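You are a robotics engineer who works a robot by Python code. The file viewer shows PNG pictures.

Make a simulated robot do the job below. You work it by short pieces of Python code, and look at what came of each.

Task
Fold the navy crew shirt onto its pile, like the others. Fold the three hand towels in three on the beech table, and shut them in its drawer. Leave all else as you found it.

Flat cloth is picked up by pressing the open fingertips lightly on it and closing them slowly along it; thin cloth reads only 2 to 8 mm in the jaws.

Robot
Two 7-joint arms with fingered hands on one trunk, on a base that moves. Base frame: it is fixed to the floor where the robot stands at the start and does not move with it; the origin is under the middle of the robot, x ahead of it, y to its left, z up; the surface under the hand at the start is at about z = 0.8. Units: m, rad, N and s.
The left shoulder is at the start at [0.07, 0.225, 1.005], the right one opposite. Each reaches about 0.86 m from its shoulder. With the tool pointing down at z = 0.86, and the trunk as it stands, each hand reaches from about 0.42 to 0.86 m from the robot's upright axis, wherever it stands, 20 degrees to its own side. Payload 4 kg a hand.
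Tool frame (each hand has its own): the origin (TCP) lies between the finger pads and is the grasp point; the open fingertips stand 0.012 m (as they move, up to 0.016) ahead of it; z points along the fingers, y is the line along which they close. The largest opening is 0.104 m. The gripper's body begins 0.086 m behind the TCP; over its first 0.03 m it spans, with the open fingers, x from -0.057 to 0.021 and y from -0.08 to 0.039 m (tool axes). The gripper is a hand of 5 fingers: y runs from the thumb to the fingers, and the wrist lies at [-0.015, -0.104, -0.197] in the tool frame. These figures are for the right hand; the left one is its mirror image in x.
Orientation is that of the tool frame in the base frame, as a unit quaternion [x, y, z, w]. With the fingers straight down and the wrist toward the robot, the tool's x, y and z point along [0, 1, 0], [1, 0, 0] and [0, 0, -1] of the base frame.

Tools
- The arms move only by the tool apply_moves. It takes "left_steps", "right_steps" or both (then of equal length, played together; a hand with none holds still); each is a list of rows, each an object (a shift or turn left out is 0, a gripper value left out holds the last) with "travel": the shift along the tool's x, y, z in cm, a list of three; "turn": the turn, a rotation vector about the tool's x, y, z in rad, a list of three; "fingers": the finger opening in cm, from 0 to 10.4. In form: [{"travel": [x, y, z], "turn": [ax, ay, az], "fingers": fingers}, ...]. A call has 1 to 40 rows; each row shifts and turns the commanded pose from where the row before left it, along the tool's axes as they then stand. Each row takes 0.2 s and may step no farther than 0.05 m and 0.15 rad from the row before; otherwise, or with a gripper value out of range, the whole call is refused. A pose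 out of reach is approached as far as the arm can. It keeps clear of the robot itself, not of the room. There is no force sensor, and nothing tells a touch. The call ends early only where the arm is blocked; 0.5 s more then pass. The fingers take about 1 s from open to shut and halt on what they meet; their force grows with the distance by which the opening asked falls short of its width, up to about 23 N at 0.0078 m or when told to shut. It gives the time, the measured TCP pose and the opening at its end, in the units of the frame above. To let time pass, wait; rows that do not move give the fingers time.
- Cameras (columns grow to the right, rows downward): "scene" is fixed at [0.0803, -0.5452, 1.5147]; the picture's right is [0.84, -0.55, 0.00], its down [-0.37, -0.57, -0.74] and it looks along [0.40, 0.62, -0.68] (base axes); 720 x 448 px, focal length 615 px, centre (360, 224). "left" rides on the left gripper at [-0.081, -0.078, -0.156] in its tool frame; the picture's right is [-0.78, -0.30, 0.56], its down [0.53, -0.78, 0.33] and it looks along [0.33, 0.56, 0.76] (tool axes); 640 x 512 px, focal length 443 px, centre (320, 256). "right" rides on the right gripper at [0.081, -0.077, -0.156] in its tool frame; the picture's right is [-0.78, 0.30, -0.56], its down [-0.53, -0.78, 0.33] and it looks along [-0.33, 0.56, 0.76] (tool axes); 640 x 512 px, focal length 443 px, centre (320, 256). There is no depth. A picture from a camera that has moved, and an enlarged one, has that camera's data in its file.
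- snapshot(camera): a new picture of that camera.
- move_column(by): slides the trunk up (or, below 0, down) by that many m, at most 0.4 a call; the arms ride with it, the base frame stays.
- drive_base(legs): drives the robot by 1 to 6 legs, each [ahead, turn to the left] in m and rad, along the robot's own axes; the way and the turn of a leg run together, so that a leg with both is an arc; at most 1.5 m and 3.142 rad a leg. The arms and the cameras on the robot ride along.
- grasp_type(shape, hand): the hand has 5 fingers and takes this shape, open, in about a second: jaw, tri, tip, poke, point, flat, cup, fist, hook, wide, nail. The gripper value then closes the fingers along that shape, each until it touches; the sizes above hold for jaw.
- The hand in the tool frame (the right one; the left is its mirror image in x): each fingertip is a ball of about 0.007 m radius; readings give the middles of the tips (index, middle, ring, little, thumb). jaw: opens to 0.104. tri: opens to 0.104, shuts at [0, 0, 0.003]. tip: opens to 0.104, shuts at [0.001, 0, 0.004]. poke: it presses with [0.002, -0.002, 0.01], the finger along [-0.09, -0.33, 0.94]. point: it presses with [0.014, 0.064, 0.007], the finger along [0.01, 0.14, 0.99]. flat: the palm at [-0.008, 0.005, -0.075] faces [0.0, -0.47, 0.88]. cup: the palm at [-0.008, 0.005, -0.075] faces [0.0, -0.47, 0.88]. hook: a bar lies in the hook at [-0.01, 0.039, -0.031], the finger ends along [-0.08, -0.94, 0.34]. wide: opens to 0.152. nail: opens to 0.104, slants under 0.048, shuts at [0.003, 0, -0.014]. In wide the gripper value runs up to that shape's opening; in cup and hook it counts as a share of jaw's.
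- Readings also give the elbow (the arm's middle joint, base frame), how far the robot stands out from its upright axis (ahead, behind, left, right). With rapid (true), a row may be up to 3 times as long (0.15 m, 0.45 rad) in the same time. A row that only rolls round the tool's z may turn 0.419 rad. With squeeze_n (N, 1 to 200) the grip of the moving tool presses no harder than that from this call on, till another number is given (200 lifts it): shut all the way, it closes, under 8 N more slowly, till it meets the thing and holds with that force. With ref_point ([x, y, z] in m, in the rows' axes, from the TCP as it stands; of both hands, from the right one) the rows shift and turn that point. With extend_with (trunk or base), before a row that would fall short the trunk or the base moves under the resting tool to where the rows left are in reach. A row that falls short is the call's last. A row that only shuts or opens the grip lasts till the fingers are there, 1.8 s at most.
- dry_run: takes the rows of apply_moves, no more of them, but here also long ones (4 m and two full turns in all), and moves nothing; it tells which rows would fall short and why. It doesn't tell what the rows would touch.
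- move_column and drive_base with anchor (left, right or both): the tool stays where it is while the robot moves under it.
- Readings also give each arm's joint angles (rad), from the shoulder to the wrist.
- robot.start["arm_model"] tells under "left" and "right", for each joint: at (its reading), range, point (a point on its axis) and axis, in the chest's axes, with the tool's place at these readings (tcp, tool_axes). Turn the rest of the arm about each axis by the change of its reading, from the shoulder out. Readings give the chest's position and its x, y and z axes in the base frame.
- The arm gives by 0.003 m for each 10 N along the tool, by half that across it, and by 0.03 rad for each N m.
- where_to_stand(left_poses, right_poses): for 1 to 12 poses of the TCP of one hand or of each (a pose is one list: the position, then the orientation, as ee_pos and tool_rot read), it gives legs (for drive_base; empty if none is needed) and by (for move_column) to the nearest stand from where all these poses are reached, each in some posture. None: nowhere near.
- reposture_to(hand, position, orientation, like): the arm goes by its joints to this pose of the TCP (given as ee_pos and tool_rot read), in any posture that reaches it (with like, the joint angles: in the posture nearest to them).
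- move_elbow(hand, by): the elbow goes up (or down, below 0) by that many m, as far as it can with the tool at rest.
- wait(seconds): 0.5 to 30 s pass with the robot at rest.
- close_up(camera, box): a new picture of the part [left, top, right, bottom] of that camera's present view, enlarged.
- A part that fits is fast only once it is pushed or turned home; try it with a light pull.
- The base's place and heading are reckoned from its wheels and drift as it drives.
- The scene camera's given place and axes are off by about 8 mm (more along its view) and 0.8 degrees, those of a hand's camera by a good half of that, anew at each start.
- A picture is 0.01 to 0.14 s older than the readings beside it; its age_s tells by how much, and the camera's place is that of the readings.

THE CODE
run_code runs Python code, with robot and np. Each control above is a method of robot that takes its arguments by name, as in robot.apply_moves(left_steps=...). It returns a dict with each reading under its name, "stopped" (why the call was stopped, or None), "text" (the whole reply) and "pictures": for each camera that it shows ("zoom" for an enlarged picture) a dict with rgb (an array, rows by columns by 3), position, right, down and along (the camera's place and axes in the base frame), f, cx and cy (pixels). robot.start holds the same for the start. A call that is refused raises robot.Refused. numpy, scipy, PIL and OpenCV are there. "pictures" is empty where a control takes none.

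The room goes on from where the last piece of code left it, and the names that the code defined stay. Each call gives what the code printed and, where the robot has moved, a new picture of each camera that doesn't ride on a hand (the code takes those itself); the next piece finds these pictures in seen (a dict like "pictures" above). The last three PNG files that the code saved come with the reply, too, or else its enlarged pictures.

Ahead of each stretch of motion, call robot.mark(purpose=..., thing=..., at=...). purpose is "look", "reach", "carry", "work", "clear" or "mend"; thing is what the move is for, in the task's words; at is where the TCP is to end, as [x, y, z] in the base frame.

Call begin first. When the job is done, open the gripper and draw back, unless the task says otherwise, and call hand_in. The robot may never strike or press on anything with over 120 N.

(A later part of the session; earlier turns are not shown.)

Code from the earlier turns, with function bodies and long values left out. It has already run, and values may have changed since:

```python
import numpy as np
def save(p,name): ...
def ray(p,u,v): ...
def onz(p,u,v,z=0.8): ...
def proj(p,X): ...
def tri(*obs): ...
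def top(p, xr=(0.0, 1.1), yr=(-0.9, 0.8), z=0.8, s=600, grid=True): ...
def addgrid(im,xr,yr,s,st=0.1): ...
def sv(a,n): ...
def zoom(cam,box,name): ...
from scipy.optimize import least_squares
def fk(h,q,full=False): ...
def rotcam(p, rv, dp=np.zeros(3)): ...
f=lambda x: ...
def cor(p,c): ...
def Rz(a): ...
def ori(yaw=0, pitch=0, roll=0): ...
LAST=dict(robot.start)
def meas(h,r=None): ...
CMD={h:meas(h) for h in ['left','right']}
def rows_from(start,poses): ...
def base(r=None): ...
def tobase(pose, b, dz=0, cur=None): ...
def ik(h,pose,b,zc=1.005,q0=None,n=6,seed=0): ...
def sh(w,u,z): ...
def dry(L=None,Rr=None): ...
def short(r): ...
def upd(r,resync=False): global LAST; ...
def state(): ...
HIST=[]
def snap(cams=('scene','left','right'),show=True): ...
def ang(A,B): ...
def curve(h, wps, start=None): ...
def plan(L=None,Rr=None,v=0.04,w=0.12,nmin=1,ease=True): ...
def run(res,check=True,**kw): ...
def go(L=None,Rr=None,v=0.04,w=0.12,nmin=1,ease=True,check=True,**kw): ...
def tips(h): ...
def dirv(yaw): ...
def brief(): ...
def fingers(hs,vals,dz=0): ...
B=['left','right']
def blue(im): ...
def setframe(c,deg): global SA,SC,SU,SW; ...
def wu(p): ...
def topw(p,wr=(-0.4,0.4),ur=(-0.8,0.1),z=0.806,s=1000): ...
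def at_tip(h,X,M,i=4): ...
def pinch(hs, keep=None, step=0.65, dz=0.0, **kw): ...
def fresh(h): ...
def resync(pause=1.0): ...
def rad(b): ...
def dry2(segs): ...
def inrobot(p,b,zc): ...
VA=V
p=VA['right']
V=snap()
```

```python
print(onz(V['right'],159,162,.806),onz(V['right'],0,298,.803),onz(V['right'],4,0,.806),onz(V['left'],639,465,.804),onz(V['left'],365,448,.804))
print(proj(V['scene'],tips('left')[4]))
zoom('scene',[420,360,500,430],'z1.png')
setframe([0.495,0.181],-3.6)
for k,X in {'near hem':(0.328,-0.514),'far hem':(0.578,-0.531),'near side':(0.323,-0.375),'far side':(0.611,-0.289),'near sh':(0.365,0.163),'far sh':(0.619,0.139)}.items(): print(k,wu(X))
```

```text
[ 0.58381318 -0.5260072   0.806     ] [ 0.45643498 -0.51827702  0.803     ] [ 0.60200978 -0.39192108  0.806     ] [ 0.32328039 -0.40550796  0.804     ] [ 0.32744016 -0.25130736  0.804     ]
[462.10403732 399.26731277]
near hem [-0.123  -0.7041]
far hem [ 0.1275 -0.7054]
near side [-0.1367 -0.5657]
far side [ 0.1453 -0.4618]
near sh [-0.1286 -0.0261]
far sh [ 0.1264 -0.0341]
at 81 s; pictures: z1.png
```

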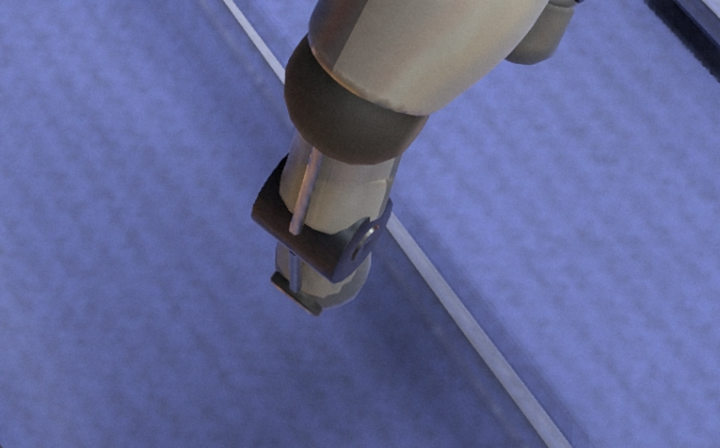

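```python
b0=base();b0d=(b0[0],b0[1],np.degrees(b0[2]))
for yl,yr in [(86,86),(70,80),(60,70)]:
  for b1 in [(-0.08,-0.33,48),(-0.05,-0.30,45)]:
    wl,wr=-0.09,0.095
    f=lambda b,u,z,pt=0:(b,0,(sh(wl,u,z),ori(yl,pt)),(sh(wr,u,z),ori(yr,pt)))
    segs=[f(b0d,-0.68,0.87),f(b0d,-0.68,0.815),f(b0d,-0.6,0.9),f(b0d,-0.45,1.0),f(b0d,-0.33,1.0),f(b1,-0.33,1.0),f(b1,-0.2,0.95),f(b1,-0.07,0.845),f(b1,-0.04,0.82)]
    print(b1,yl,yr,'\n  ',dry2(segs)[:700])
```

```text
(-0.08, -0.33, 48) 86 86 
   left hand would fall short: row 1, 2, 3, 6, 7 (row 1: the arm would meet the robot's body; short by 0.032 m and 0.175 rad; another posture of the arm reaches the last pose; with extend_with the robot looks for a place from which the rows are in reach)
right hand would fall short: row 4, 5, 6, 9 (row 4: the arm is stretched; short by 0.037 m and 0.0 rad; no clear posture reaches the last pose from here; it does with the base 0.1 m ahead and 0.0 to the left; it does with the tool turned by [0.017, -0.524, 0.0] rad about the base axes; with extend_with the robot looks for a place from which the rows are in reach)
(-0.05, -0.3, 45) 86 86 
   left hand would fall short: row 1, 2, 3, 6, 7 (row 1: the arm would meet the robot's body; short by 0.032 m and 0.175 rad; another posture of the arm reaches the last pose; with extend_with the robot looks for a place from which the rows are in reach)
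right hand would fall short: row 4, 5, 6 (row 4: the arm is stretched; short by 0.037 m and 0.0 rad; another posture of the arm reaches the last pose; with extend_with the robot looks for a place from which the rows are in reach)
(-0.08, -0.33, 48) 70 80 
   left hand would fall short: row 1, 2, 6 (row 1: the arm would meet the robot's body; short by 0.019 m and 0.07 rad; another posture of the arm reaches the last pose; with extend_with the robot looks for a place from which the rows are in reach)
right hand would fall short: row 4, 5, 6, 9 (row 4: joint 4 at its end (1 is at the shoulder); short by 0.012 m and 0.0 rad; the last pose is in reach with the trunk moved by -0.1 m; with extend_with the robot looks for a place from which the rows are in reach)
(-0.05, -0.3, 45) 70 80 
   left hand would fall short: row 1, 2, 6 (row 1: the arm would meet the robot's body; short by 0.019 m and 0.07 rad; another posture of the arm reaches the last pose; with extend_with the robot looks for a place from which the rows are in reach)
right hand would fall short: row 4, 5, 6 (row 4: joint 4 at its end (1 is at the shoulder); short by 0.012 m and 0.0 rad; another posture of the arm reaches the last pose; with extend_with the robot looks for a place from which the rows are in reach)
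(-0.08, -0.33, 48) 60 70 
   left hand would fall short: row 1, 2, 6 (row 1: the arm would meet the robot's body; short by 0.006 m and 0.017 rad; another posture of the arm reaches the last pose; with extend_with the robot looks for a place from which the rows are in reach)
right hand would fall short: row 5, 6 (row 5: joint 4 at its end (1 is at the shoulder); short by 0.097 m and 0.0 rad; another posture of the arm reaches the last pose; with extend_with the robot looks for a place from which the rows are in reach)
(-0.05, -0.3, 45) 60 70 
   left hand would fall short: row 1, 2 (row 1: the arm would meet the robot's body; short by 0.006 m and 0.017 rad; another posture of the arm reaches the last pose; with extend_with the robot looks for a place from which the rows are in reach)
right hand would fall short: row 5, 6 (row 5: joint 4 at its end (1 is at the shoulder); short by 0.097 m and 0.0 rad; another posture of the arm reaches the last pose; with extend_with the robot looks for a place from which the rows are in reach)
at 81 s; pictures: scene
```

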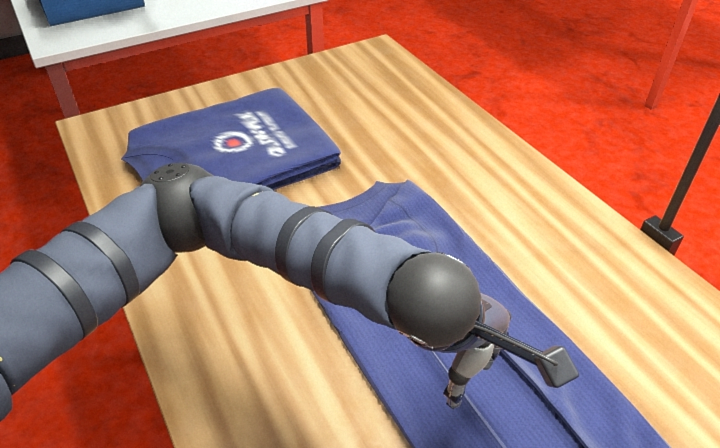

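```python
wl,wr=-0.105,0.108
for b1 in [(-0.07,-0.32,50),(-0.04,-0.28,50)]:
  for rl in [0,-35]:
    f=lambda b,u,z,yl,yr,ro=0,pt=0:(b,0,(sh(wl,u,z),ori(yl,pt,ro)),(sh(wr,u,z),ori(yr,pt,ro)))
    segs=[f(b0d,-0.68,0.87,20,-30),f(b0d,-0.68,0.815,20,-30),f(b0d,-0.62,0.9,15,-20,rl*.2),f(b0d,-0.5,1.0,5,-10,rl*.5,10),f(b0d,-0.35,1.04,0,0,rl*.7,15),f(b1,-0.35,1.04,0,0,rl*.7,15),f(b1,-0.2,0.96,0,0,rl,10),f(b1,-0.06,0.85,0,0,rl)]
    print(b1,rl,'\n  ',dry2(segs)[:700])
    if b1[0]==-0.04:
        for h,k in [('left',2),('right',3)]:
            q=np.array(LAST[h+'_joint angles'])
            for s in segs:
                q,e,mg=ik(h,s[k],rad(s[0]),1.108,q,n=1);print('    ',h,q.round(2),round(e,3))
```

```text
(-0.07, -0.32, 50) 0 
   right hand would fall short: row 5 (row 5: the arm would meet the robot's body; short by 0.016 m and 0.017 rad; another posture of the arm reaches the last pose; with extend_with the robot looks for a place from which the rows are in reach)
(-0.07, -0.32, 50) -35 
   right hand would fall short: row 5, 6, 8 (row 5: the arm would meet the robot's body; short by 0.106 m and 0.14 rad; no clear posture reaches the last pose from here; it does with the base 0.2 m ahead and 0.0 to the left; with extend_with the robot looks for a place from which the rows are in reach)
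(-0.04, -0.28, 50) 0 
   right hand would fall short: row 5 (row 5: the arm would meet the robot's body; short by 0.016 m and 0.017 rad; another posture of the arm reaches the last pose; with extend_with the robot looks for a place from which the rows are in reach)
     left [ 1.68 -0.19 -1.79  1.56  1.08 -1.58  1.98] 0.0
     left [ 1.51 -0.19 -1.81  1.52  0.92 -1.59  1.98] 0.0
     left [ 1.75  0.02 -1.77  1.76  1.09 -1.52  1.89] 0.0
     left [ 1.84  0.47 -1.62  2.09  0.99 -1.51  1.58] 0.0
     left [ 1.8   0.97 -1.5   2.16  1.02 -1.26  1.12] 0.0
     left [ 2.02 -0.08 -1.57  1.92  1.08 -1.08  1.41] 0.0
     left [ 1.68  0.22 -1.59  1.85  1.03 -0.99  0.96] 0.0
     left [ 1.44  0.29 -1.57  1.45  1.23 -0.9   0.37] 0.0
     right [ 1.4   0.5  -1.42  1.36  0.77 -1.57  1.52] 0.0
     right [ 1.32  0.49 -1.46  1.32  0.71 -1.49  1.57] 0.0
     right [ 1.49  0.4  -1.47  1.3   0.85 -1.51  1.41] 0.0
     right [ 1.69  0.12 -1.54  1.11  0.86 -1.46  1.35] 0.0
     right [ 1.75 -0.4  -1.57  0.38  0.93 -1.17  1.06] 0.003
     right [ 2.37  1.24 -2.13  2.21  0.98 -1.74  1.67] 0.0
     right [ 2.02  0.79 -2.08  1.79  1.04 -1.54  1.88] 0.0
     right [ 1.68  0.37 -2.03  1.07  1.2  -1.29  1.71] 0.0
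(-0.04, -0.28, 50) -35 
   right hand would fall short: row 5, 6, 8 (row 5: the arm would meet the robot's body; short by 0.106 m and 0.14 rad; no clear posture reaches the last pose from here; it does with the base 0.1 m ahead and 0.0 to the left; it does with the tool turned by [0.401, -0.349, 0.0] rad about the base axes; with extend_with the robot looks for a place from which the rows are in reach)
     left [ 1.68 -0.19 -1.79  1.56  1.08 -1.58  1.98] 0.0
     left [ 1.51 -0.19 -1.81  1.52  0.92 -1.59  1.98] 0.0
     left [ 1.67  0.1  -1.71  1.83  0.98 -1.51  1.93] 0.0
     left [ 1.63  0.66 -1.44  2.17  0.91 -1.31  1.59] 0.0
     left [ 1.28  1.1  -0.97  2.09  1.23 -1.01  0.94] 0.0
     left [ 1.98  0.1  -1.69  1.93  1.13 -0.58  1.49] 0.0
     left [ 1.61  0.37 -1.66  1.67  1.85 -0.51  0.43] 0.0
     left [ 1.44  0.29 -1.69  1.07  2.3  -0.82 -0.24] 0.0
     right [ 1.4   0.5  -1.42  1.36  0.77 -1.57  1.52] 0.0
     right [ 1.32  0.49 -1.46  1.32  0.71 -1.49  1.57] 0.0
     right [ 1.6   0.32 -1.66  1.2   0.97 -1.51  1.39] 0.0
     right [ 1.76 -0.12 -1.74  0.78  0.97 -1.55  1.15] 0.0
     right [ 1.72 -0.4  -1.57  0.51  0.69 -1.37  0.98] 0.033
     right [ 2.38  0.9  -2.3   2.01  1.16 -1.91  1.62] 0.0
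     right [ 1.97  0.38 -2.25  1.34  1.29 -1.81  1.5 ] 0.0
     right [ 1.45 -0.14 -1.82  0.13  0.94 -1.56  0.98] 0.014
at 81 s; pictures: scene
```

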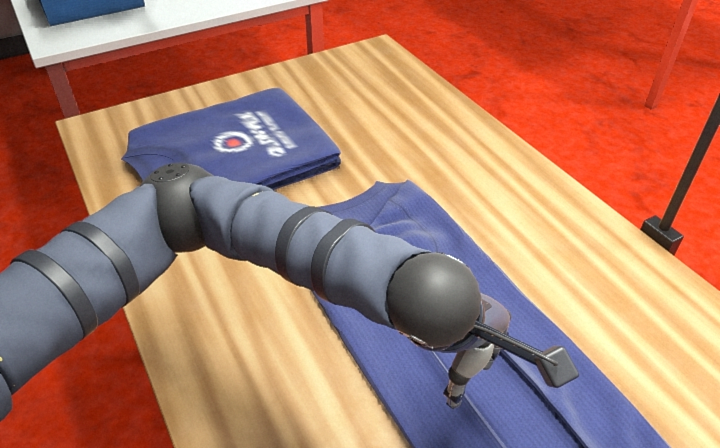

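```python
setframe([0.500,0.185],-3.6)
def outer_pose(h,X,yaw,pitch,op,outer):
    # X: where the middle of the outer digit's tip is to stand; outer: 'thumb' or 'fingers'
    M=ori(yaw,pitch);half=op/200+0.007
    loc=np.array([0,-half,0.0028]) if outer=='thumb' else np.array([0.0025 if h=='left' else -0.0025,half,0.0042])
    return np.array(X)-M@loc,M
pL,ML=outer_pose('left',sh(-0.136,-0.694,0.806),18,8,5,'thumb')
pR,MR=outer_pose('right',sh(0.139,-0.688,0.806),-22,-6,5,'fingers')
print(pL,pR)
r=go([(pL+[0,0,0.045],ML,5.0)],[(pR+[0,-0.03,0.09],ori(-12,-6),5.0),(pR+[0,0,0.045],MR,5.0)]);state()
if r: V=snap()
```

```text
[ 0.35045876 -0.48941915  0.81322629] [ 0.56736206 -0.49629503  0.8135219 ]
left pos [ 0.3503 -0.49    0.8586] err [-0.2 -0.6  0.4] rerr [-0.003  0.005  0.002] w 0.0492 q [ 1.41 -0.17 -1.64  1.61  0.67 -1.8   1.87] elb [0.22, -0.206, 1.053]
right pos [ 0.5675 -0.4964  0.8576] err [ 0.1 -0.1 -0.9] rerr [0.002 0.003 0.004] w 0.0479 q [ 1.06  0.32 -0.75  1.26  0.38 -1.69  1.02] elb [0.261, -0.67, 0.964]
base [-0.1388, -0.4138, 0.161] chest [-0.1384, -0.4145, 1.1061] t 83.3
at 83 s; pictures: scene, scene.png, left.png, right.png
```

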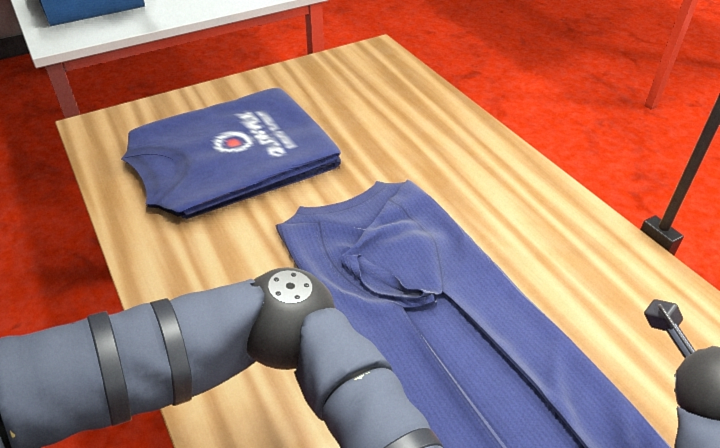

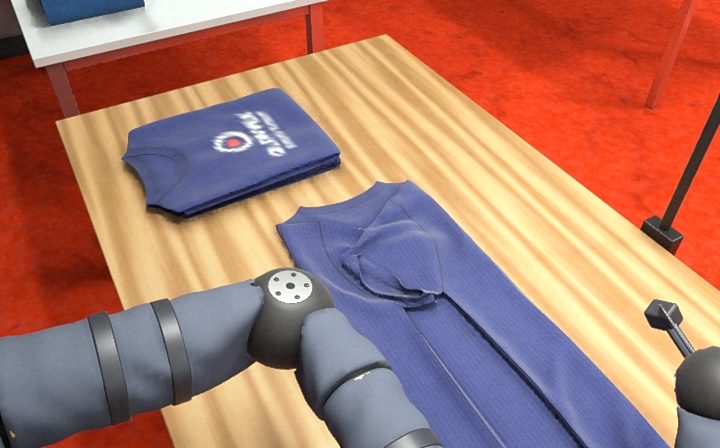

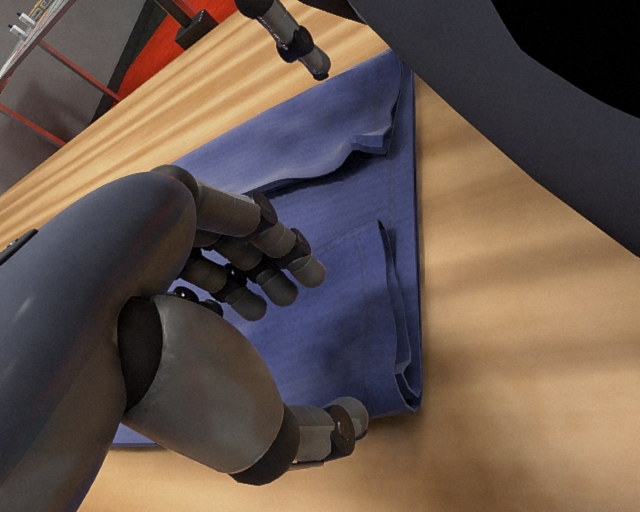

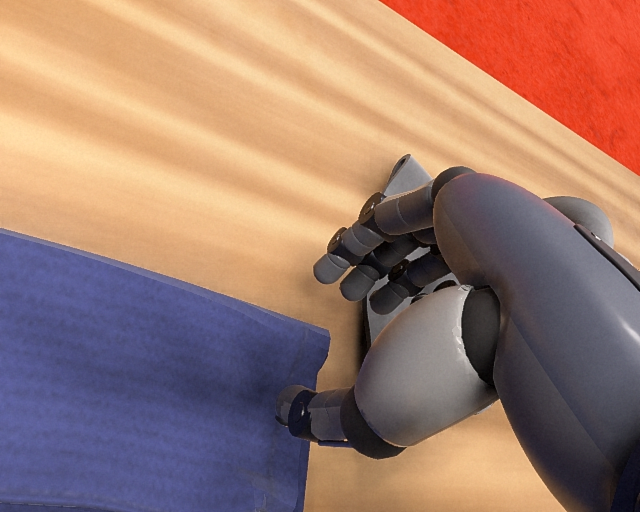

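```python
a=onz(V['left'],418,410,.806);a2=onz(V['left'],372,418,.804);b=onz(V['right'],329,331,.807);b2=onz(V['right'],250,303,.807)
print(wu(a),wu(a2),wu(b),wu(b2))
wa,ua=wu(a);wb,ub=wu(b)
pL,ML=outer_pose('left',sh(wa-0.012,ua+0.013,0.806),18,8,5,'thumb')
pR,MR=outer_pose('right',sh(wb+0.012,ub+0.018,0.806),-22,-6,5,'fingers')
r=go([(pL+[0,0,0.02],ML),(pL,ML)],[(pR+[0,0,0.02],MR),(pR,MR)],v=0.015);brief()
if r: V=snap(show=False);zoom('left',[200,220,480,444],'z1.png');zoom('right',[160,220,440,444],'z2.png')
```

```text
[-0.1276 -0.7023] [-0.1301 -0.6767] [ 0.1257 -0.7119] [ 0.1316 -0.6623]
l cmdz 0.8132 err [-0.6 -0.9  3.5] rerr [-5.  6.  2.] w 0.0492 tipz [0.81   0.8101 0.8124 0.8025] tooltipz [4.  4.  1.5 3. ]
r cmdz 0.8135 err [ 0.3 -0.5  2.5] rerr [-1. -4.  4.] w 0.0480 tipz [0.8021 0.8016 0.8063 0.8095] tooltipz [ 3.6  4.2 -0.5  2.8]
at 84 s; pictures: scene, z1.png, z2.png
```

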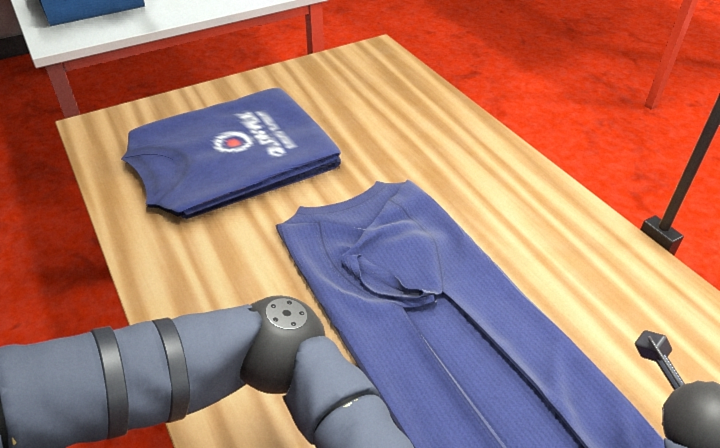

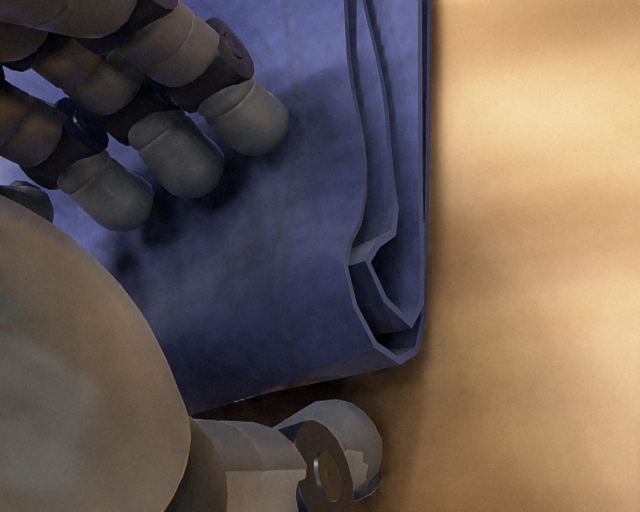

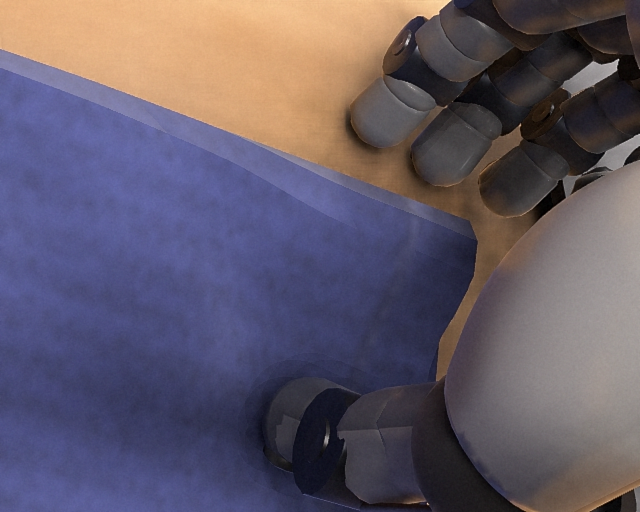

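```python
robot.mark(purpose='work',thing='navy crew shirt (fold the hem up to the shoulders)',at=sh(-0.09,-0.06,0.845).tolist())
pinch(B,{'left':0.8,'right':-0.8},dz=0.001);brief()
print(wu(CMD['left'][0]),wu(CMD['right'][0]))
V=snap(show=False);zoom('left',[200,220,480,444],'z1.png');zoom('right',[160,220,440,444],'z2.png')
```

```text
l cmdz 0.8142 err [-0.2 -1.1  0.7] rerr [-3.  5.  2.] w 0.0100 tipz [0.8059 0.8072 0.8082 0.8088] tooltipz [ 3.9  2.4  0.8 -0.9]
r cmdz 0.8145 err [ 0.5 -0.1 -0. ] rerr [-0.  2. -5.] w 0.0097 tipz [0.8025 0.8031 0.807  0.8101] tooltipz [ 3.5  3.1 -0.5 -2.8]
[-0.0941 -0.6713] [ 0.092  -0.6761]
at 87 s; pictures: scene, z1.png, z2.png
```

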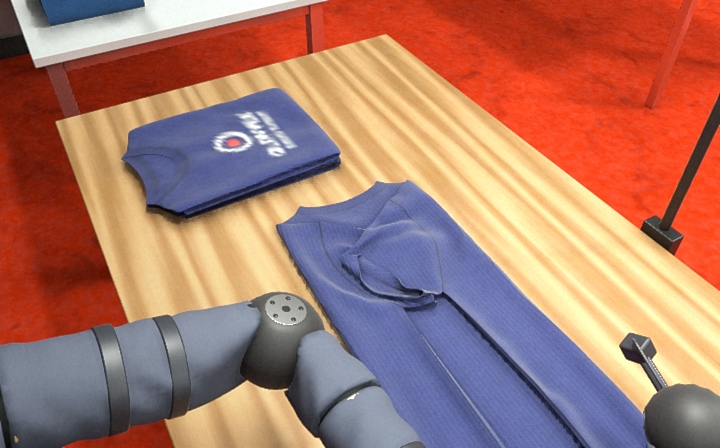

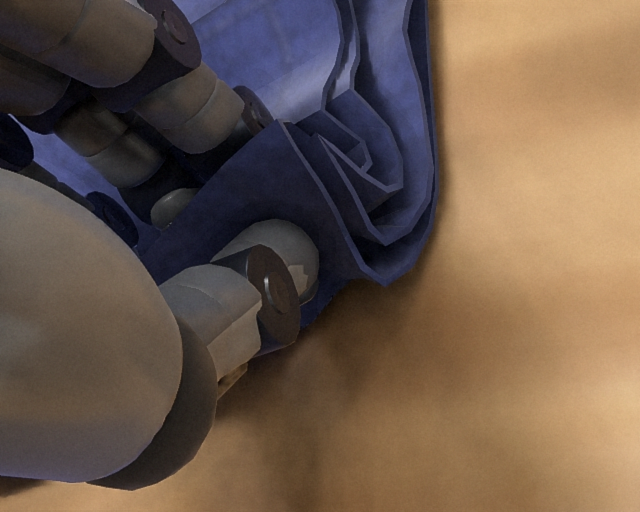

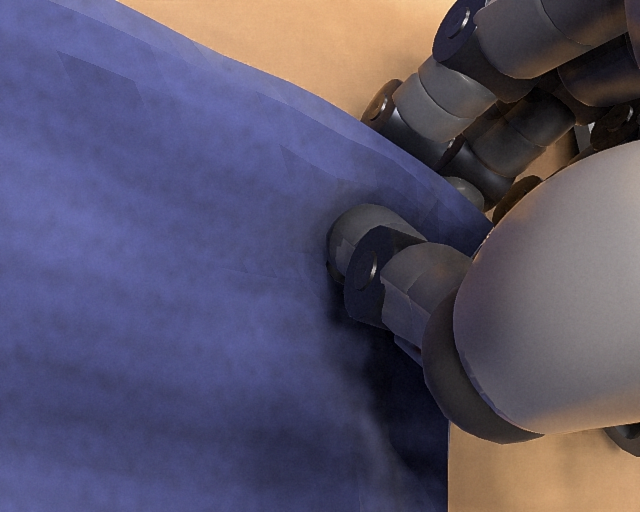

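```python
wl,wr=-0.094,0.094
f=lambda b,u,z,yl,yr,ro=0,pt=0:(b,0,(sh(wl,u,z),ori(yl,pt,ro)),(sh(wr,u,z),ori(yr,pt,ro)))
def legend(b,legs):
    x,y,t=b
    for d,a in legs:
        ch=d*(np.sinc(a/2/np.pi));x+=ch*np.cos(t+a/2);y+=ch*np.sin(t+a/2);t+=a
    return np.array([x,y,t])
def degb(b): return (round(b[0],3),round(b[1],3),round(np.degrees(b[2]),1))
for legs in [[[0,0.6],[0.10,0.05]],[[0,0.7],[0.13,0]],[[0.1,0.7]]]:
  b1=degb(legend(base(),legs))
  for um in [-0.42,-0.37]:
    segs=[f(b0d,-0.645,0.88,15,-18),f(b0d,-0.55,0.98,8,-5,0,5),f(b0d,um,1.05,0,10,0,12),f(b1,um,1.05,0,10,0,12),f(b1,-0.28,1.04,0,10,-5,10),f(b1,-0.15,0.95,0,10,-10,5),f(b1,-0.06,0.85,0,10,-15)]
    print(legs,b1,um,'\n  ',dry2(segs)[:600])
```

```text
[[0, 0.6], [0.1, 0.05]] (np.float64(-0.068), np.float64(-0.343), np.float64(46.5)) -0.42 
   right hand would fall short: row 7 (row 7: the arm is stretched; short by 0.044 m and 0.035 rad; no clear posture reaches the last pose from here; it does with the base 0.1 m ahead and 0.0 to the left; it does with the tool turned by [0.157, -0.489, 0.105] rad about the base axes; with extend_with the robot looks for a place from which the rows are in reach)
[[0, 0.6], [0.1, 0.05]] (np.float64(-0.068), np.float64(-0.343), np.float64(46.5)) -0.37 
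   right hand would fall short: row 7 (row 7: the arm is stretched; short by 0.044 m and 0.035 rad; no clear posture reaches the last pose from here; it does with the base 0.1 m ahead and 0.0 to the left; it does with the tool turned by [0.157, -0.489, 0.105] rad about the base axes; with extend_with the robot looks for a place from which the rows are in reach)
[[0, 0.7], [0.13, 0]] (np.float64(-0.054), np.float64(-0.315), np.float64(49.3)) -0.42 
   every row is in reach
[[0, 0.7], [0.13, 0]] (np.float64(-0.054), np.float64(-0.315), np.float64(49.3)) -0.37 
   every row is in reach
[[0.1, 0.7]] (np.float64(-0.053), np.float64(-0.366), np.float64(49.3)) -0.42 
   right hand would fall short: row 7 (row 7: the arm is stretched; short by 0.045 m and 0.035 rad; no clear posture reaches the last pose from here; it does with the base 0.1 m ahead and 0.0 to the left; it does with the tool turned by [0.14, -0.489, 0.105] rad about the base axes; with extend_with the robot looks for a place from which the rows are in reach)
[[0.1, 0.7]] (np.float64(-0.053), np.float64(-0.366), np.float64(49.3)) -0.37 
   right hand would fall short: row 7 (row 7: the arm is stretched; short by 0.045 m and 0.035 rad; no clear posture reaches the last pose from here; it does with the base 0.1 m ahead and 0.0 to the left; it does with the tool turned by [0.14, -0.489, 0.105] rad about the base axes; with extend_with the robot looks for a place from which the rows are in reach)
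at 87 s; pictures: scene
```

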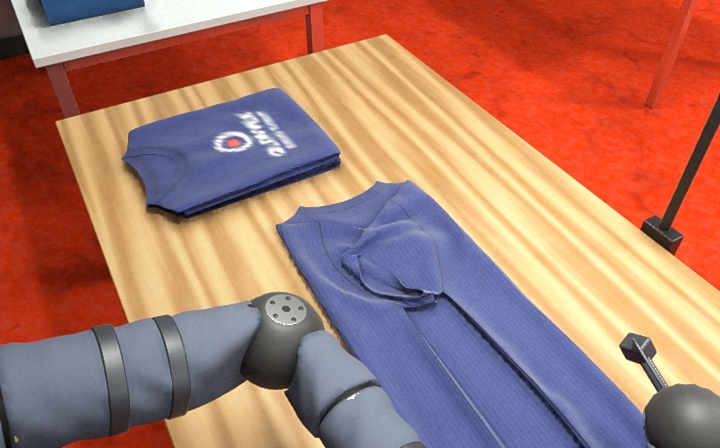

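```python
g=lambda u,z,yl,yr,ro=0,pt=0:((sh(wl,u,z),ori(yl,pt,ro)),(sh(wr,u,z),ori(yr,pt,ro)))
W_=[g(-0.668,0.84,17,-20),g(-0.635,0.89,14,-16),g(-0.545,0.98,8,-5,0,5),g(-0.38,1.055,0,10,0,12)]
r=go([w[0] for w in W_],[w[1] for w in W_],v=0.03);state()
if r: V=snap(('left','right'))
```

```text
left pos [ 0.3828 -0.1877  1.0538] err [ 0.5  0.6 -1.2] rerr [0.001 0.001 0.002] w 0.0083 q [ 1.59  0.81 -1.2   2.06  1.02 -1.48  1.03] elb [0.096, 0.081, 1.12]
right pos [ 0.5702 -0.2009  1.0535] err [ 0.2 -0.7 -1.5] rerr [-0.001 -0.001  0.   ] w 0.0065 q [ 1.66 -0.21 -1.22  0.7   0.72 -1.28  0.88] elb [0.2659, -0.49, 1.143]
base [-0.1388, -0.4138, 0.161] chest [-0.1384, -0.4147, 1.1076] t 91.2
at 92 s; pictures: scene, left.png, right.png
```

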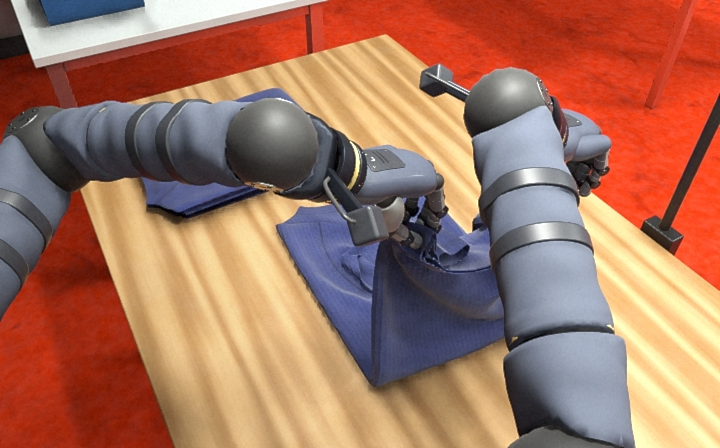

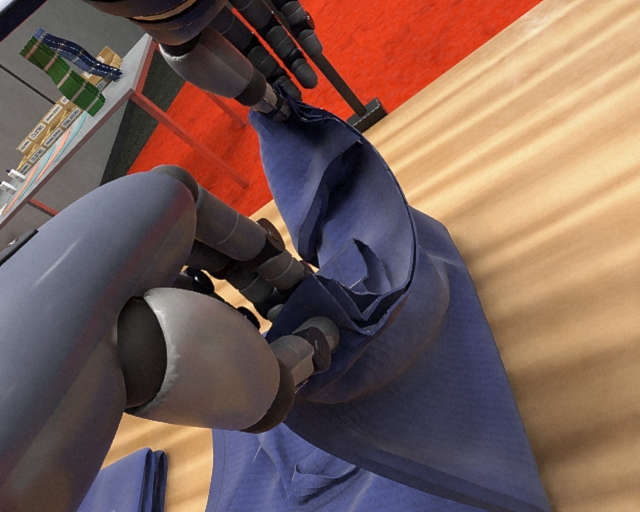

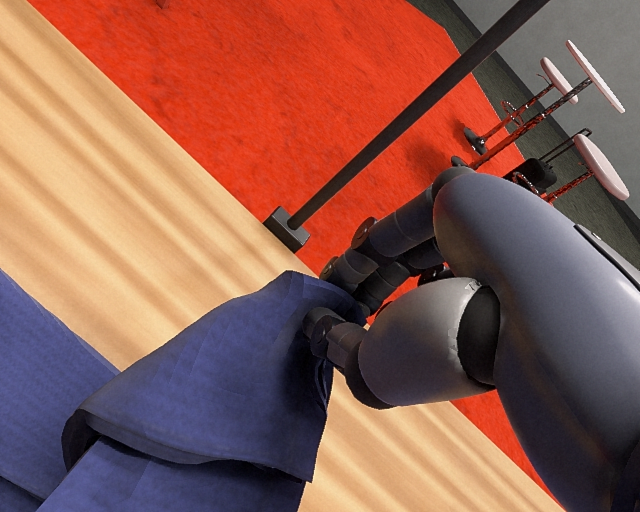

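```python
r=upd(robot.drive_base(legs=[[0,0.76],[0.15,0]],anchor='both'));print(r['stopped'],[l for l in r['text'].split('\n') if 'short' in l]);state();resync(0.7)
print(wu(CMD['left'][0]),wu(CMD['right'][0]))
V=snap(('left','right'))
```

```text
None []
left pos [ 0.3859 -0.1976  1.0541] err [ 3.6 -9.3 -0.9] rerr [-0.004  0.005 -0.016] w 0.0083 q [ 1.69 -0.25 -1.28  1.73  0.98 -1.39  1.07] elb [0.092, 0.081, 1.151]
right pos [ 0.5731 -0.2127  1.0542] err [  3.1 -12.5  -0.8] rerr [ 0.001 -0.001 -0.018] w 0.0061 q [ 1.41  1.45 -0.96  2.24  0.96 -1.82  1.3 ] elb [0.465, -0.537, 1.111]
base [-0.0465, -0.2966, 0.907] chest [-0.0467, -0.2969, 1.1086] t 102.0
[-0.0901 -0.3888] [ 0.0979 -0.3923]
at 102 s; pictures: scene, left.png, right.png
```

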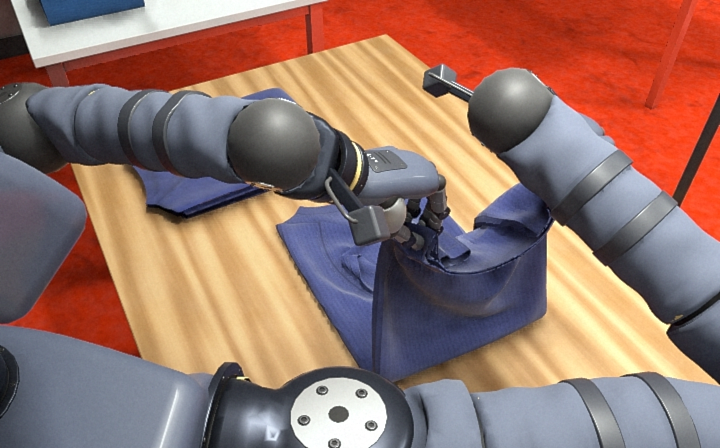

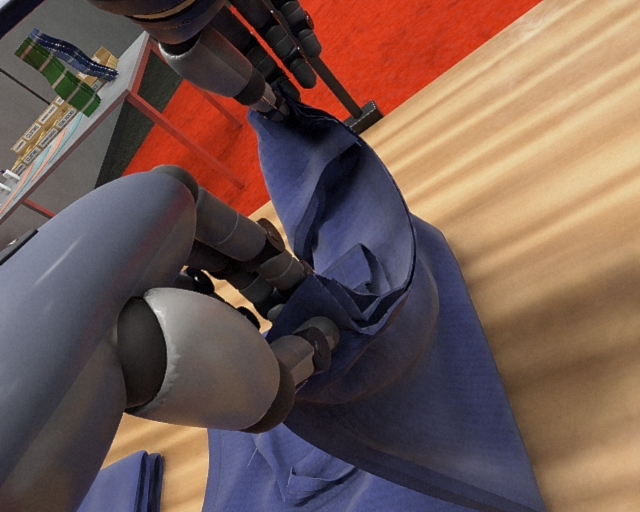

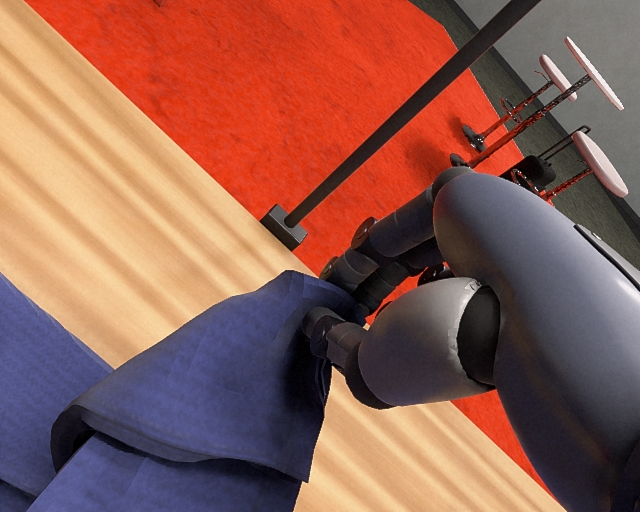

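```python
def g2(u,z,hw,yl,yr,ro=0,pt=0,wc=0): return ((sh(wc-hw,u,z),ori(yl,pt,ro)),(sh(wc+hw,u,z),ori(yr,pt,ro)))
W_=[g2(-0.27,1.035,0.105,0,10,-6,9),g2(-0.17,0.97,0.112,0,10,-12,5),g2(-0.105,0.90,0.114,0,10,-16,2)]
r=go([w[0] for w in W_],[w[1] for w in W_],v=0.03);state()
if r: V=snap()
```

```text
left pos [0.3785 0.0876 0.8993] err [-1.1  0.2 -0.7] rerr [-0.002  0.004  0.004] w 0.0083 q [ 1.42  0.28 -1.43  1.39  1.54 -0.92  0.24] elb [-0.04, 0.193, 1.064]
right pos [0.6071 0.0735 0.8993] err [-0.1  0.5 -0.7] rerr [0.004 0.001 0.001] w 0.0061 q [ 1.39  0.42 -1.28  1.08  0.59 -1.72  1.15] elb [0.455, -0.215, 1.06]
base [-0.0465, -0.2967, 0.907] chest [-0.0467, -0.2965, 1.1089] t 105.8
at 106 s; pictures: scene, scene.png, left.png, right.png
```

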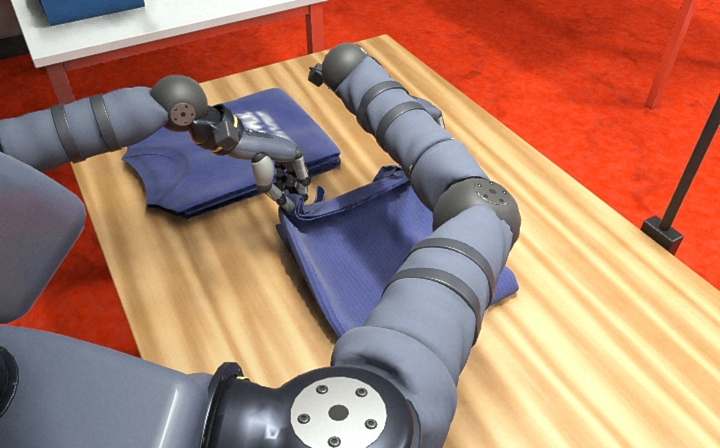

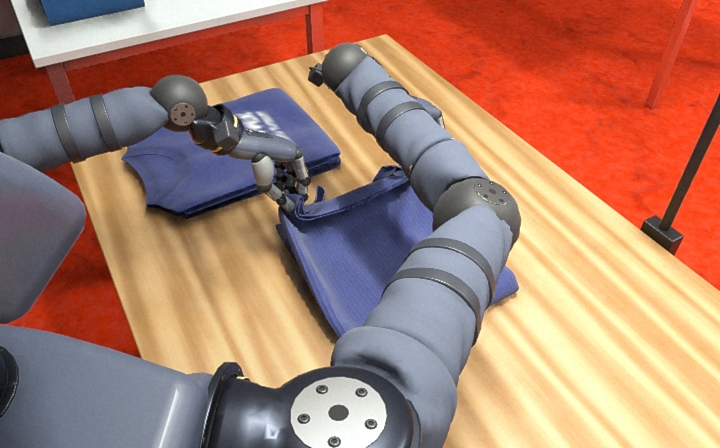

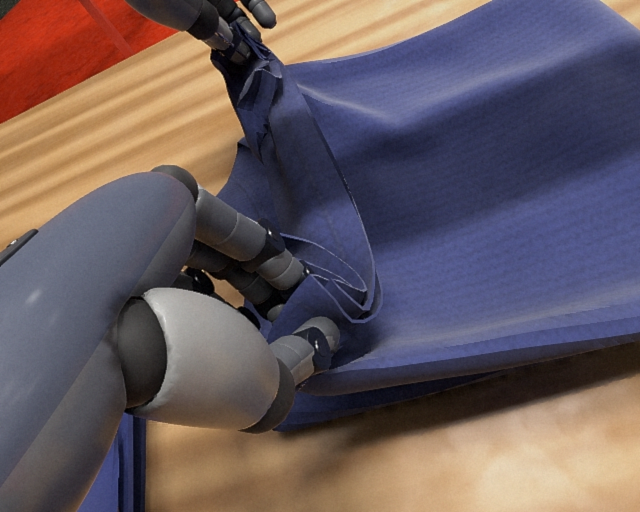

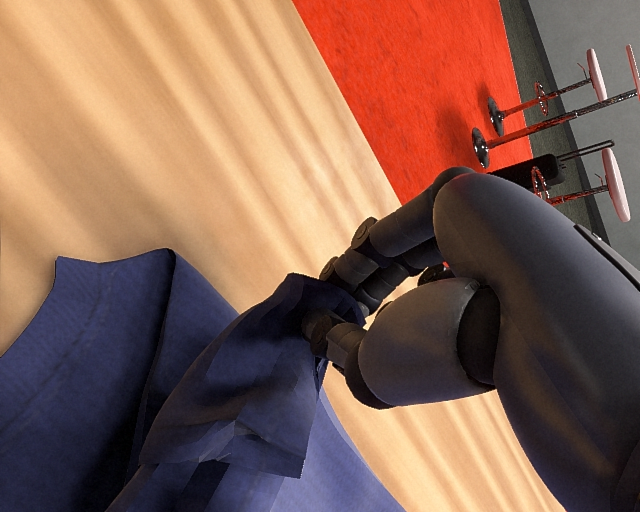

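```python
fs=onz(V['right'],172,250,.808);fc=onz(V['right'],57,257,.804);ns=onz(V['left'],277,431,.806)
print(fs,fc,ns,wu(fs),wu(fc),wu(ns))
S=V['scene']
for k,uv,z in [('near sh',(277,226),.806),('fold far',(517,290),.81),('near side at fold',(338,335),.81)]:
    X=onz(S,*uv,z);print(k,X.round(3),wu(X))
print(wu(onz(V['left'],639,345,.81)),wu(onz(V['left'],639,37,.815)),wu(onz(V['left'],495,0,.815)))
print(wu(CMD['left'][0]),wu(CMD['right'][0]))
zoom('scene',[240,140,440,264],'z1.png')
```

```text
[0.64181418 0.1206687  0.808     ] [0.59691149 0.15693213 0.804     ] [0.37859308 0.15144531 0.806     ] [ 0.1456 -0.0553] [ 0.0985 -0.0219] [-0.1191 -0.0411]
near sh [0.365 0.163 0.806] [-0.1335 -0.0307]
fold far [ 0.6   -0.163  0.81 ] [ 0.1219 -0.3408]
near side at fold [ 0.332 -0.087  0.81 ] [-0.1501 -0.2823]
[-0.1387 -0.2441] [ 0.0574 -0.3648] [ 0.1691 -0.3111]
[-0.114 -0.105] [ 0.114 -0.105]
at 106 s; pictures: z1.png
```

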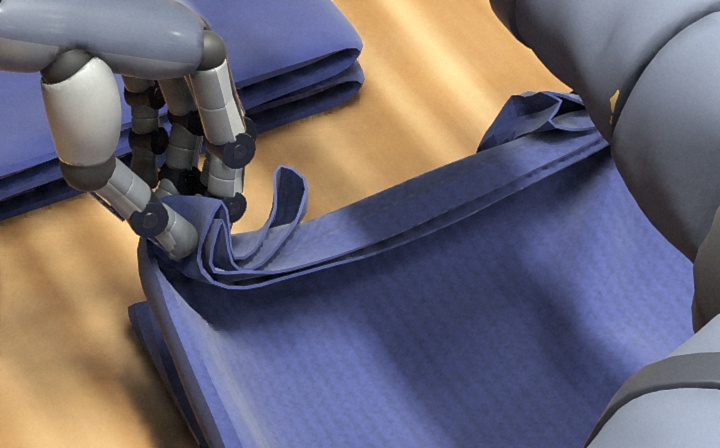

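```python
setframe([0.514,0.166],-5.0)
robot.mark(purpose='mend',thing='navy crew shirt (set the cross fold at half length)',at=sh(-0.115,-0.115,0.845).tolist())
W_=[g2(-0.2,0.98,0.114,0,10,-12,5),g2(-0.30,1.05,0.114,0,10,-6,9),g2(-0.365,1.068,0.114,0,10,-3,12)]
r=go([w[0] for w in W_],[w[1] for w in W_],v=0.04)
if r:
    W_=[g2(-0.29,1.02,0.114,0,10,-8,9),g2(-0.2,0.94,0.114,0,10,-16,5),g2(-0.135,0.875,0.114,0,10,-22,2),g2(-0.115,0.846,0.114,0,10,-22,0)]
    r=go([w[0] for w in W_],[w[1] for w in W_],v=0.03)
state()
if r: V=snap(('left','right'));zoom('scene',[240,140,540,350],'z1.png')
```

```text
left pos [0.3899 0.0615 0.8458] err [-0.5  0.1 -0.2] rerr [0.004 0.005 0.002] w 0.0081 q [ 1.43  0.22 -1.62  1.29  1.73 -0.77  0.18] elb [-0.021, 0.183, 1.061]
right pos [0.6181 0.0415 0.8455] err [ 0.6 -0.  -0.5] rerr [ 0.004 -0.003  0.001] w 0.0061 q [ 1.32  0.45 -1.31  1.05  0.57 -1.71  1.12] elb [0.456, -0.225, 1.036]
base [-0.0465, -0.2967, 0.907] chest [-0.0467, -0.2966, 1.1074] t 114.1
at 114 s; pictures: scene, left.png, right.png, z1.png
```

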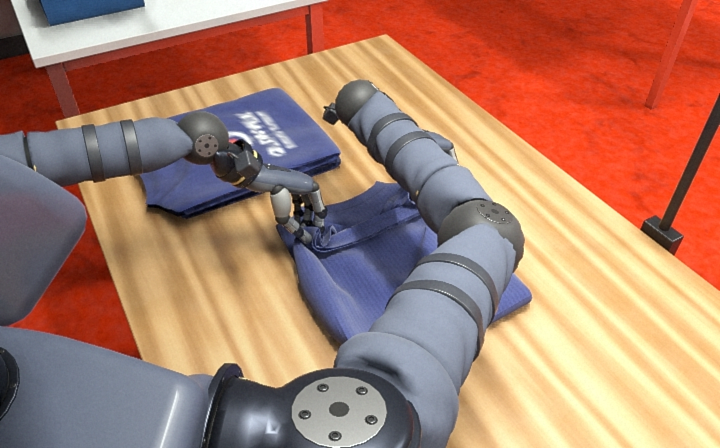

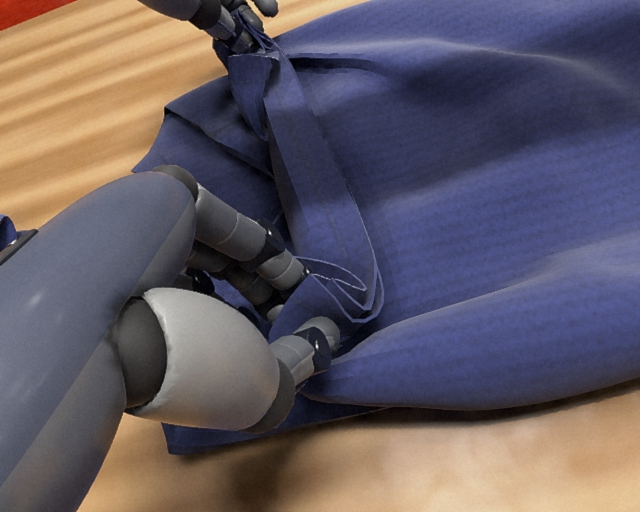

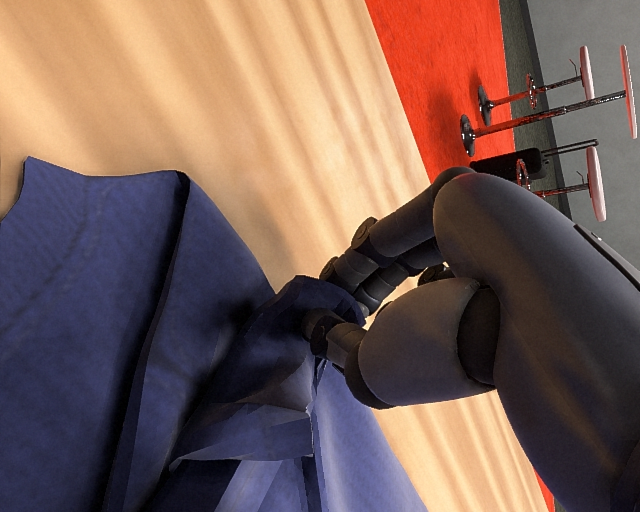

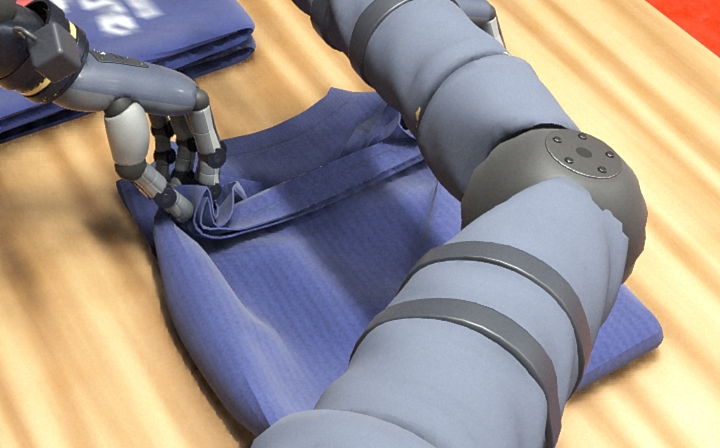

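```python
S=HIST[-1].get('scene') or cor(robot.snapshot(camera='scene')['pictures']['scene'],'scene')
X=onz(S,531,297,.81);print(X,(X[:2]-[0.5,0.185])@np.array([np.sin(np.radians(3.6)),np.cos(np.radians(3.6))]))
robot.mark(purpose='clear',thing='navy crew shirt',at=sh(-0.09,-0.13,0.91).tolist())
r=go([(sh(-0.128,-0.110,0.846),ori(0,0,-20),4.0,1),(sh(-0.124,-0.105,0.875),ori(12,0,-12),5.0,1.7),(sh(-0.095,-0.11,0.91),ori(50,8,0),5.0,3.2)],
     [(sh(0.128,-0.110,0.846),ori(10,0,-20),4.0,1),(sh(0.124,-0.105,0.875),ori(22,0,-12),5.0,1.7),(sh(0.105,-0.11,0.91),ori(60,8,0),5.0,3.2)],nmin=12)
state()
if r: V=snap(('left','right'));zoom('scene',[240,140,540,350],'z1.png')
```

```text
[ 0.6080655 -0.1841682  0.81     ] -0.3616542374217568
left pos [0.4085 0.065  0.9098] err [-1.3  0.3 -0.2] rerr [-0.004  0.003  0.003] w 0.0492 q [ 1.72 -0.06 -1.8   1.48  0.95 -1.35  1.66] elb [0.052, 0.128, 1.156]
right pos [0.6093 0.0473 0.9102] err [0.3 0.  0.2] rerr [ 0.001 -0.002 -0.006] w 0.0488 q [ 1.21  0.92 -1.1   1.52  1.01 -1.02  0.47] elb [0.497, -0.375, 1.043]
base [-0.0465, -0.2967, 0.907] chest [-0.0469, -0.2964, 1.1104] t 117.8
at 118 s; pictures: scene, left.png, right.png, z1.png
```

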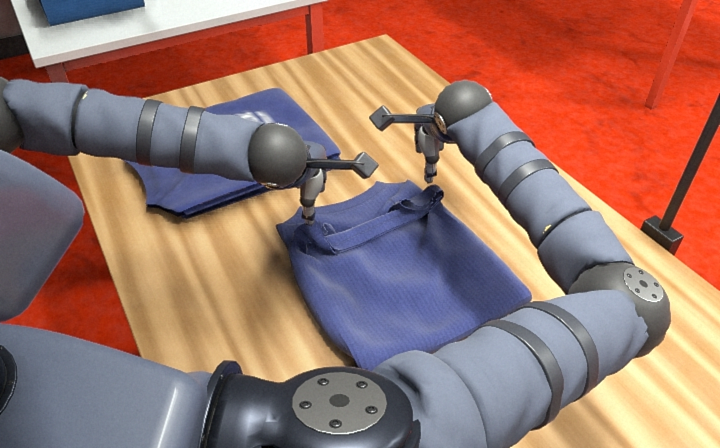

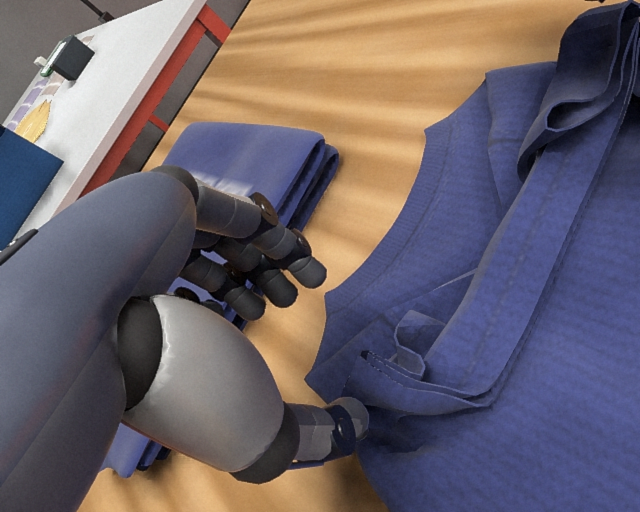

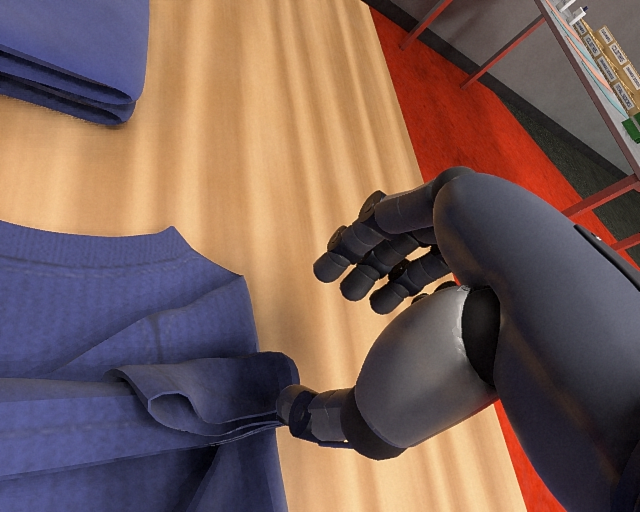

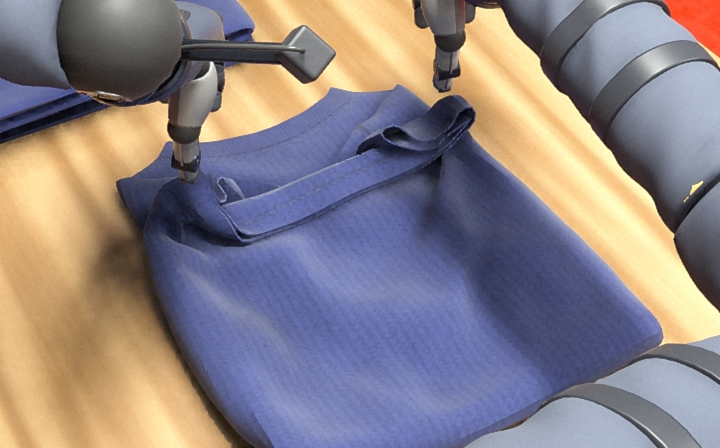

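```python
DR=np.zeros(3)  # scene frame -> present odometry frame: rotate about origin, then shift
def drift(p,d=None):
    d=DR if d is None else d
    Q=Rz(d[2]);q=dict(p);q['position']=Q@p['position']+[d[0],d[1],0]
    for k in ['right','down','along']: q[k]=Q@p[k]
    return q
def scn(box=None,name=None):
    p=robot.snapshot(camera='scene')['pictures']['scene'] if box is None else robot.close_up(camera='scene',box=box)['pictures']['zoom']
    if name: save(p,name)
    return cor(p,'scene')
Z=scn([240,140,540,350])
L_,R_=V['left'],V['right']
pairs=[((167,142),(L_,325,294),.804),((333,88),(L_,425,131),.804),((333,88),(R_,173,226),.804),((116,181),(L_,305,378),.808),((399,85),(L_,487,73),.808),((399,85),(R_,243,276),.808)]
for a,b,z in pairs: print(onz(Z,*a,z).round(3),onz(*b,z).round(3))
f=lambda d:np.r_[np.concatenate([(onz(drift(Z,d),*a,z)-onz(*b,z))[:2] for a,b,z in pairs])/0.003,d[2]/0.02]
sol=least_squares(f,np.zeros(3));DR=sol.x;print(DR,sol.fun.round(1))
Zd=drift(Z)
print(proj(Zd,tips('left')[4]),proj(Zd,tips('right')[4]))
for nm,a,b in [('hem near',(244,243),(L_,493,404)),('far corner',(474,110),(L_,638,8)),('flap far',(358,148),(L_,520,165))]:
    X,e=tri((Zd,*a),b);print(nm,X.round(3),wu(X),e)
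sv(topw(Zd,(-0.2,0.2),(-0.42,0.06),0.825,2000),'t1.png');sv(topw(L_,(-0.2,0.2),(-0.42,0.06),0.825,2000),'t2.png')
```

```text
[0.421 0.187 0.804] [0.44  0.176 0.804]
[0.573 0.171 0.804] [0.593 0.159 0.804]
[0.573 0.171 0.804] [0.596 0.159 0.804]
[0.363 0.165 0.808] [0.378 0.152 0.808]
[0.62  0.14  0.808] [0.644 0.126 0.808]
[0.62  0.14  0.808] [0.641 0.124 0.808]
[ 0.01954597 -0.01117813 -0.00308476] [ 0.6 -0.3  0.2 -0.4 -0.8 -0.4  1.8  0.1 -1.4  0.3 -0.4  0.7 -0.2]
[182.79713378 171.86688691] [440.02050767  83.76478497]
hem near [0.418 0.016 0.836] [-0.0824 -0.1575] [array([-1.3, -0.5]), array([ 2.1, -0.7])]
far corner [0.629 0.019 0.86 ] [ 0.127  -0.1369] [array([-0.3,  1. ]), array([-0.6, -1.6])]
flap far [0.546 0.054 0.837] [ 0.0412 -0.1093] [array([ 0.3, -0.4]), array([-0.1,  0.6])]
at 118 s; pictures: t1.png, t2.png
```

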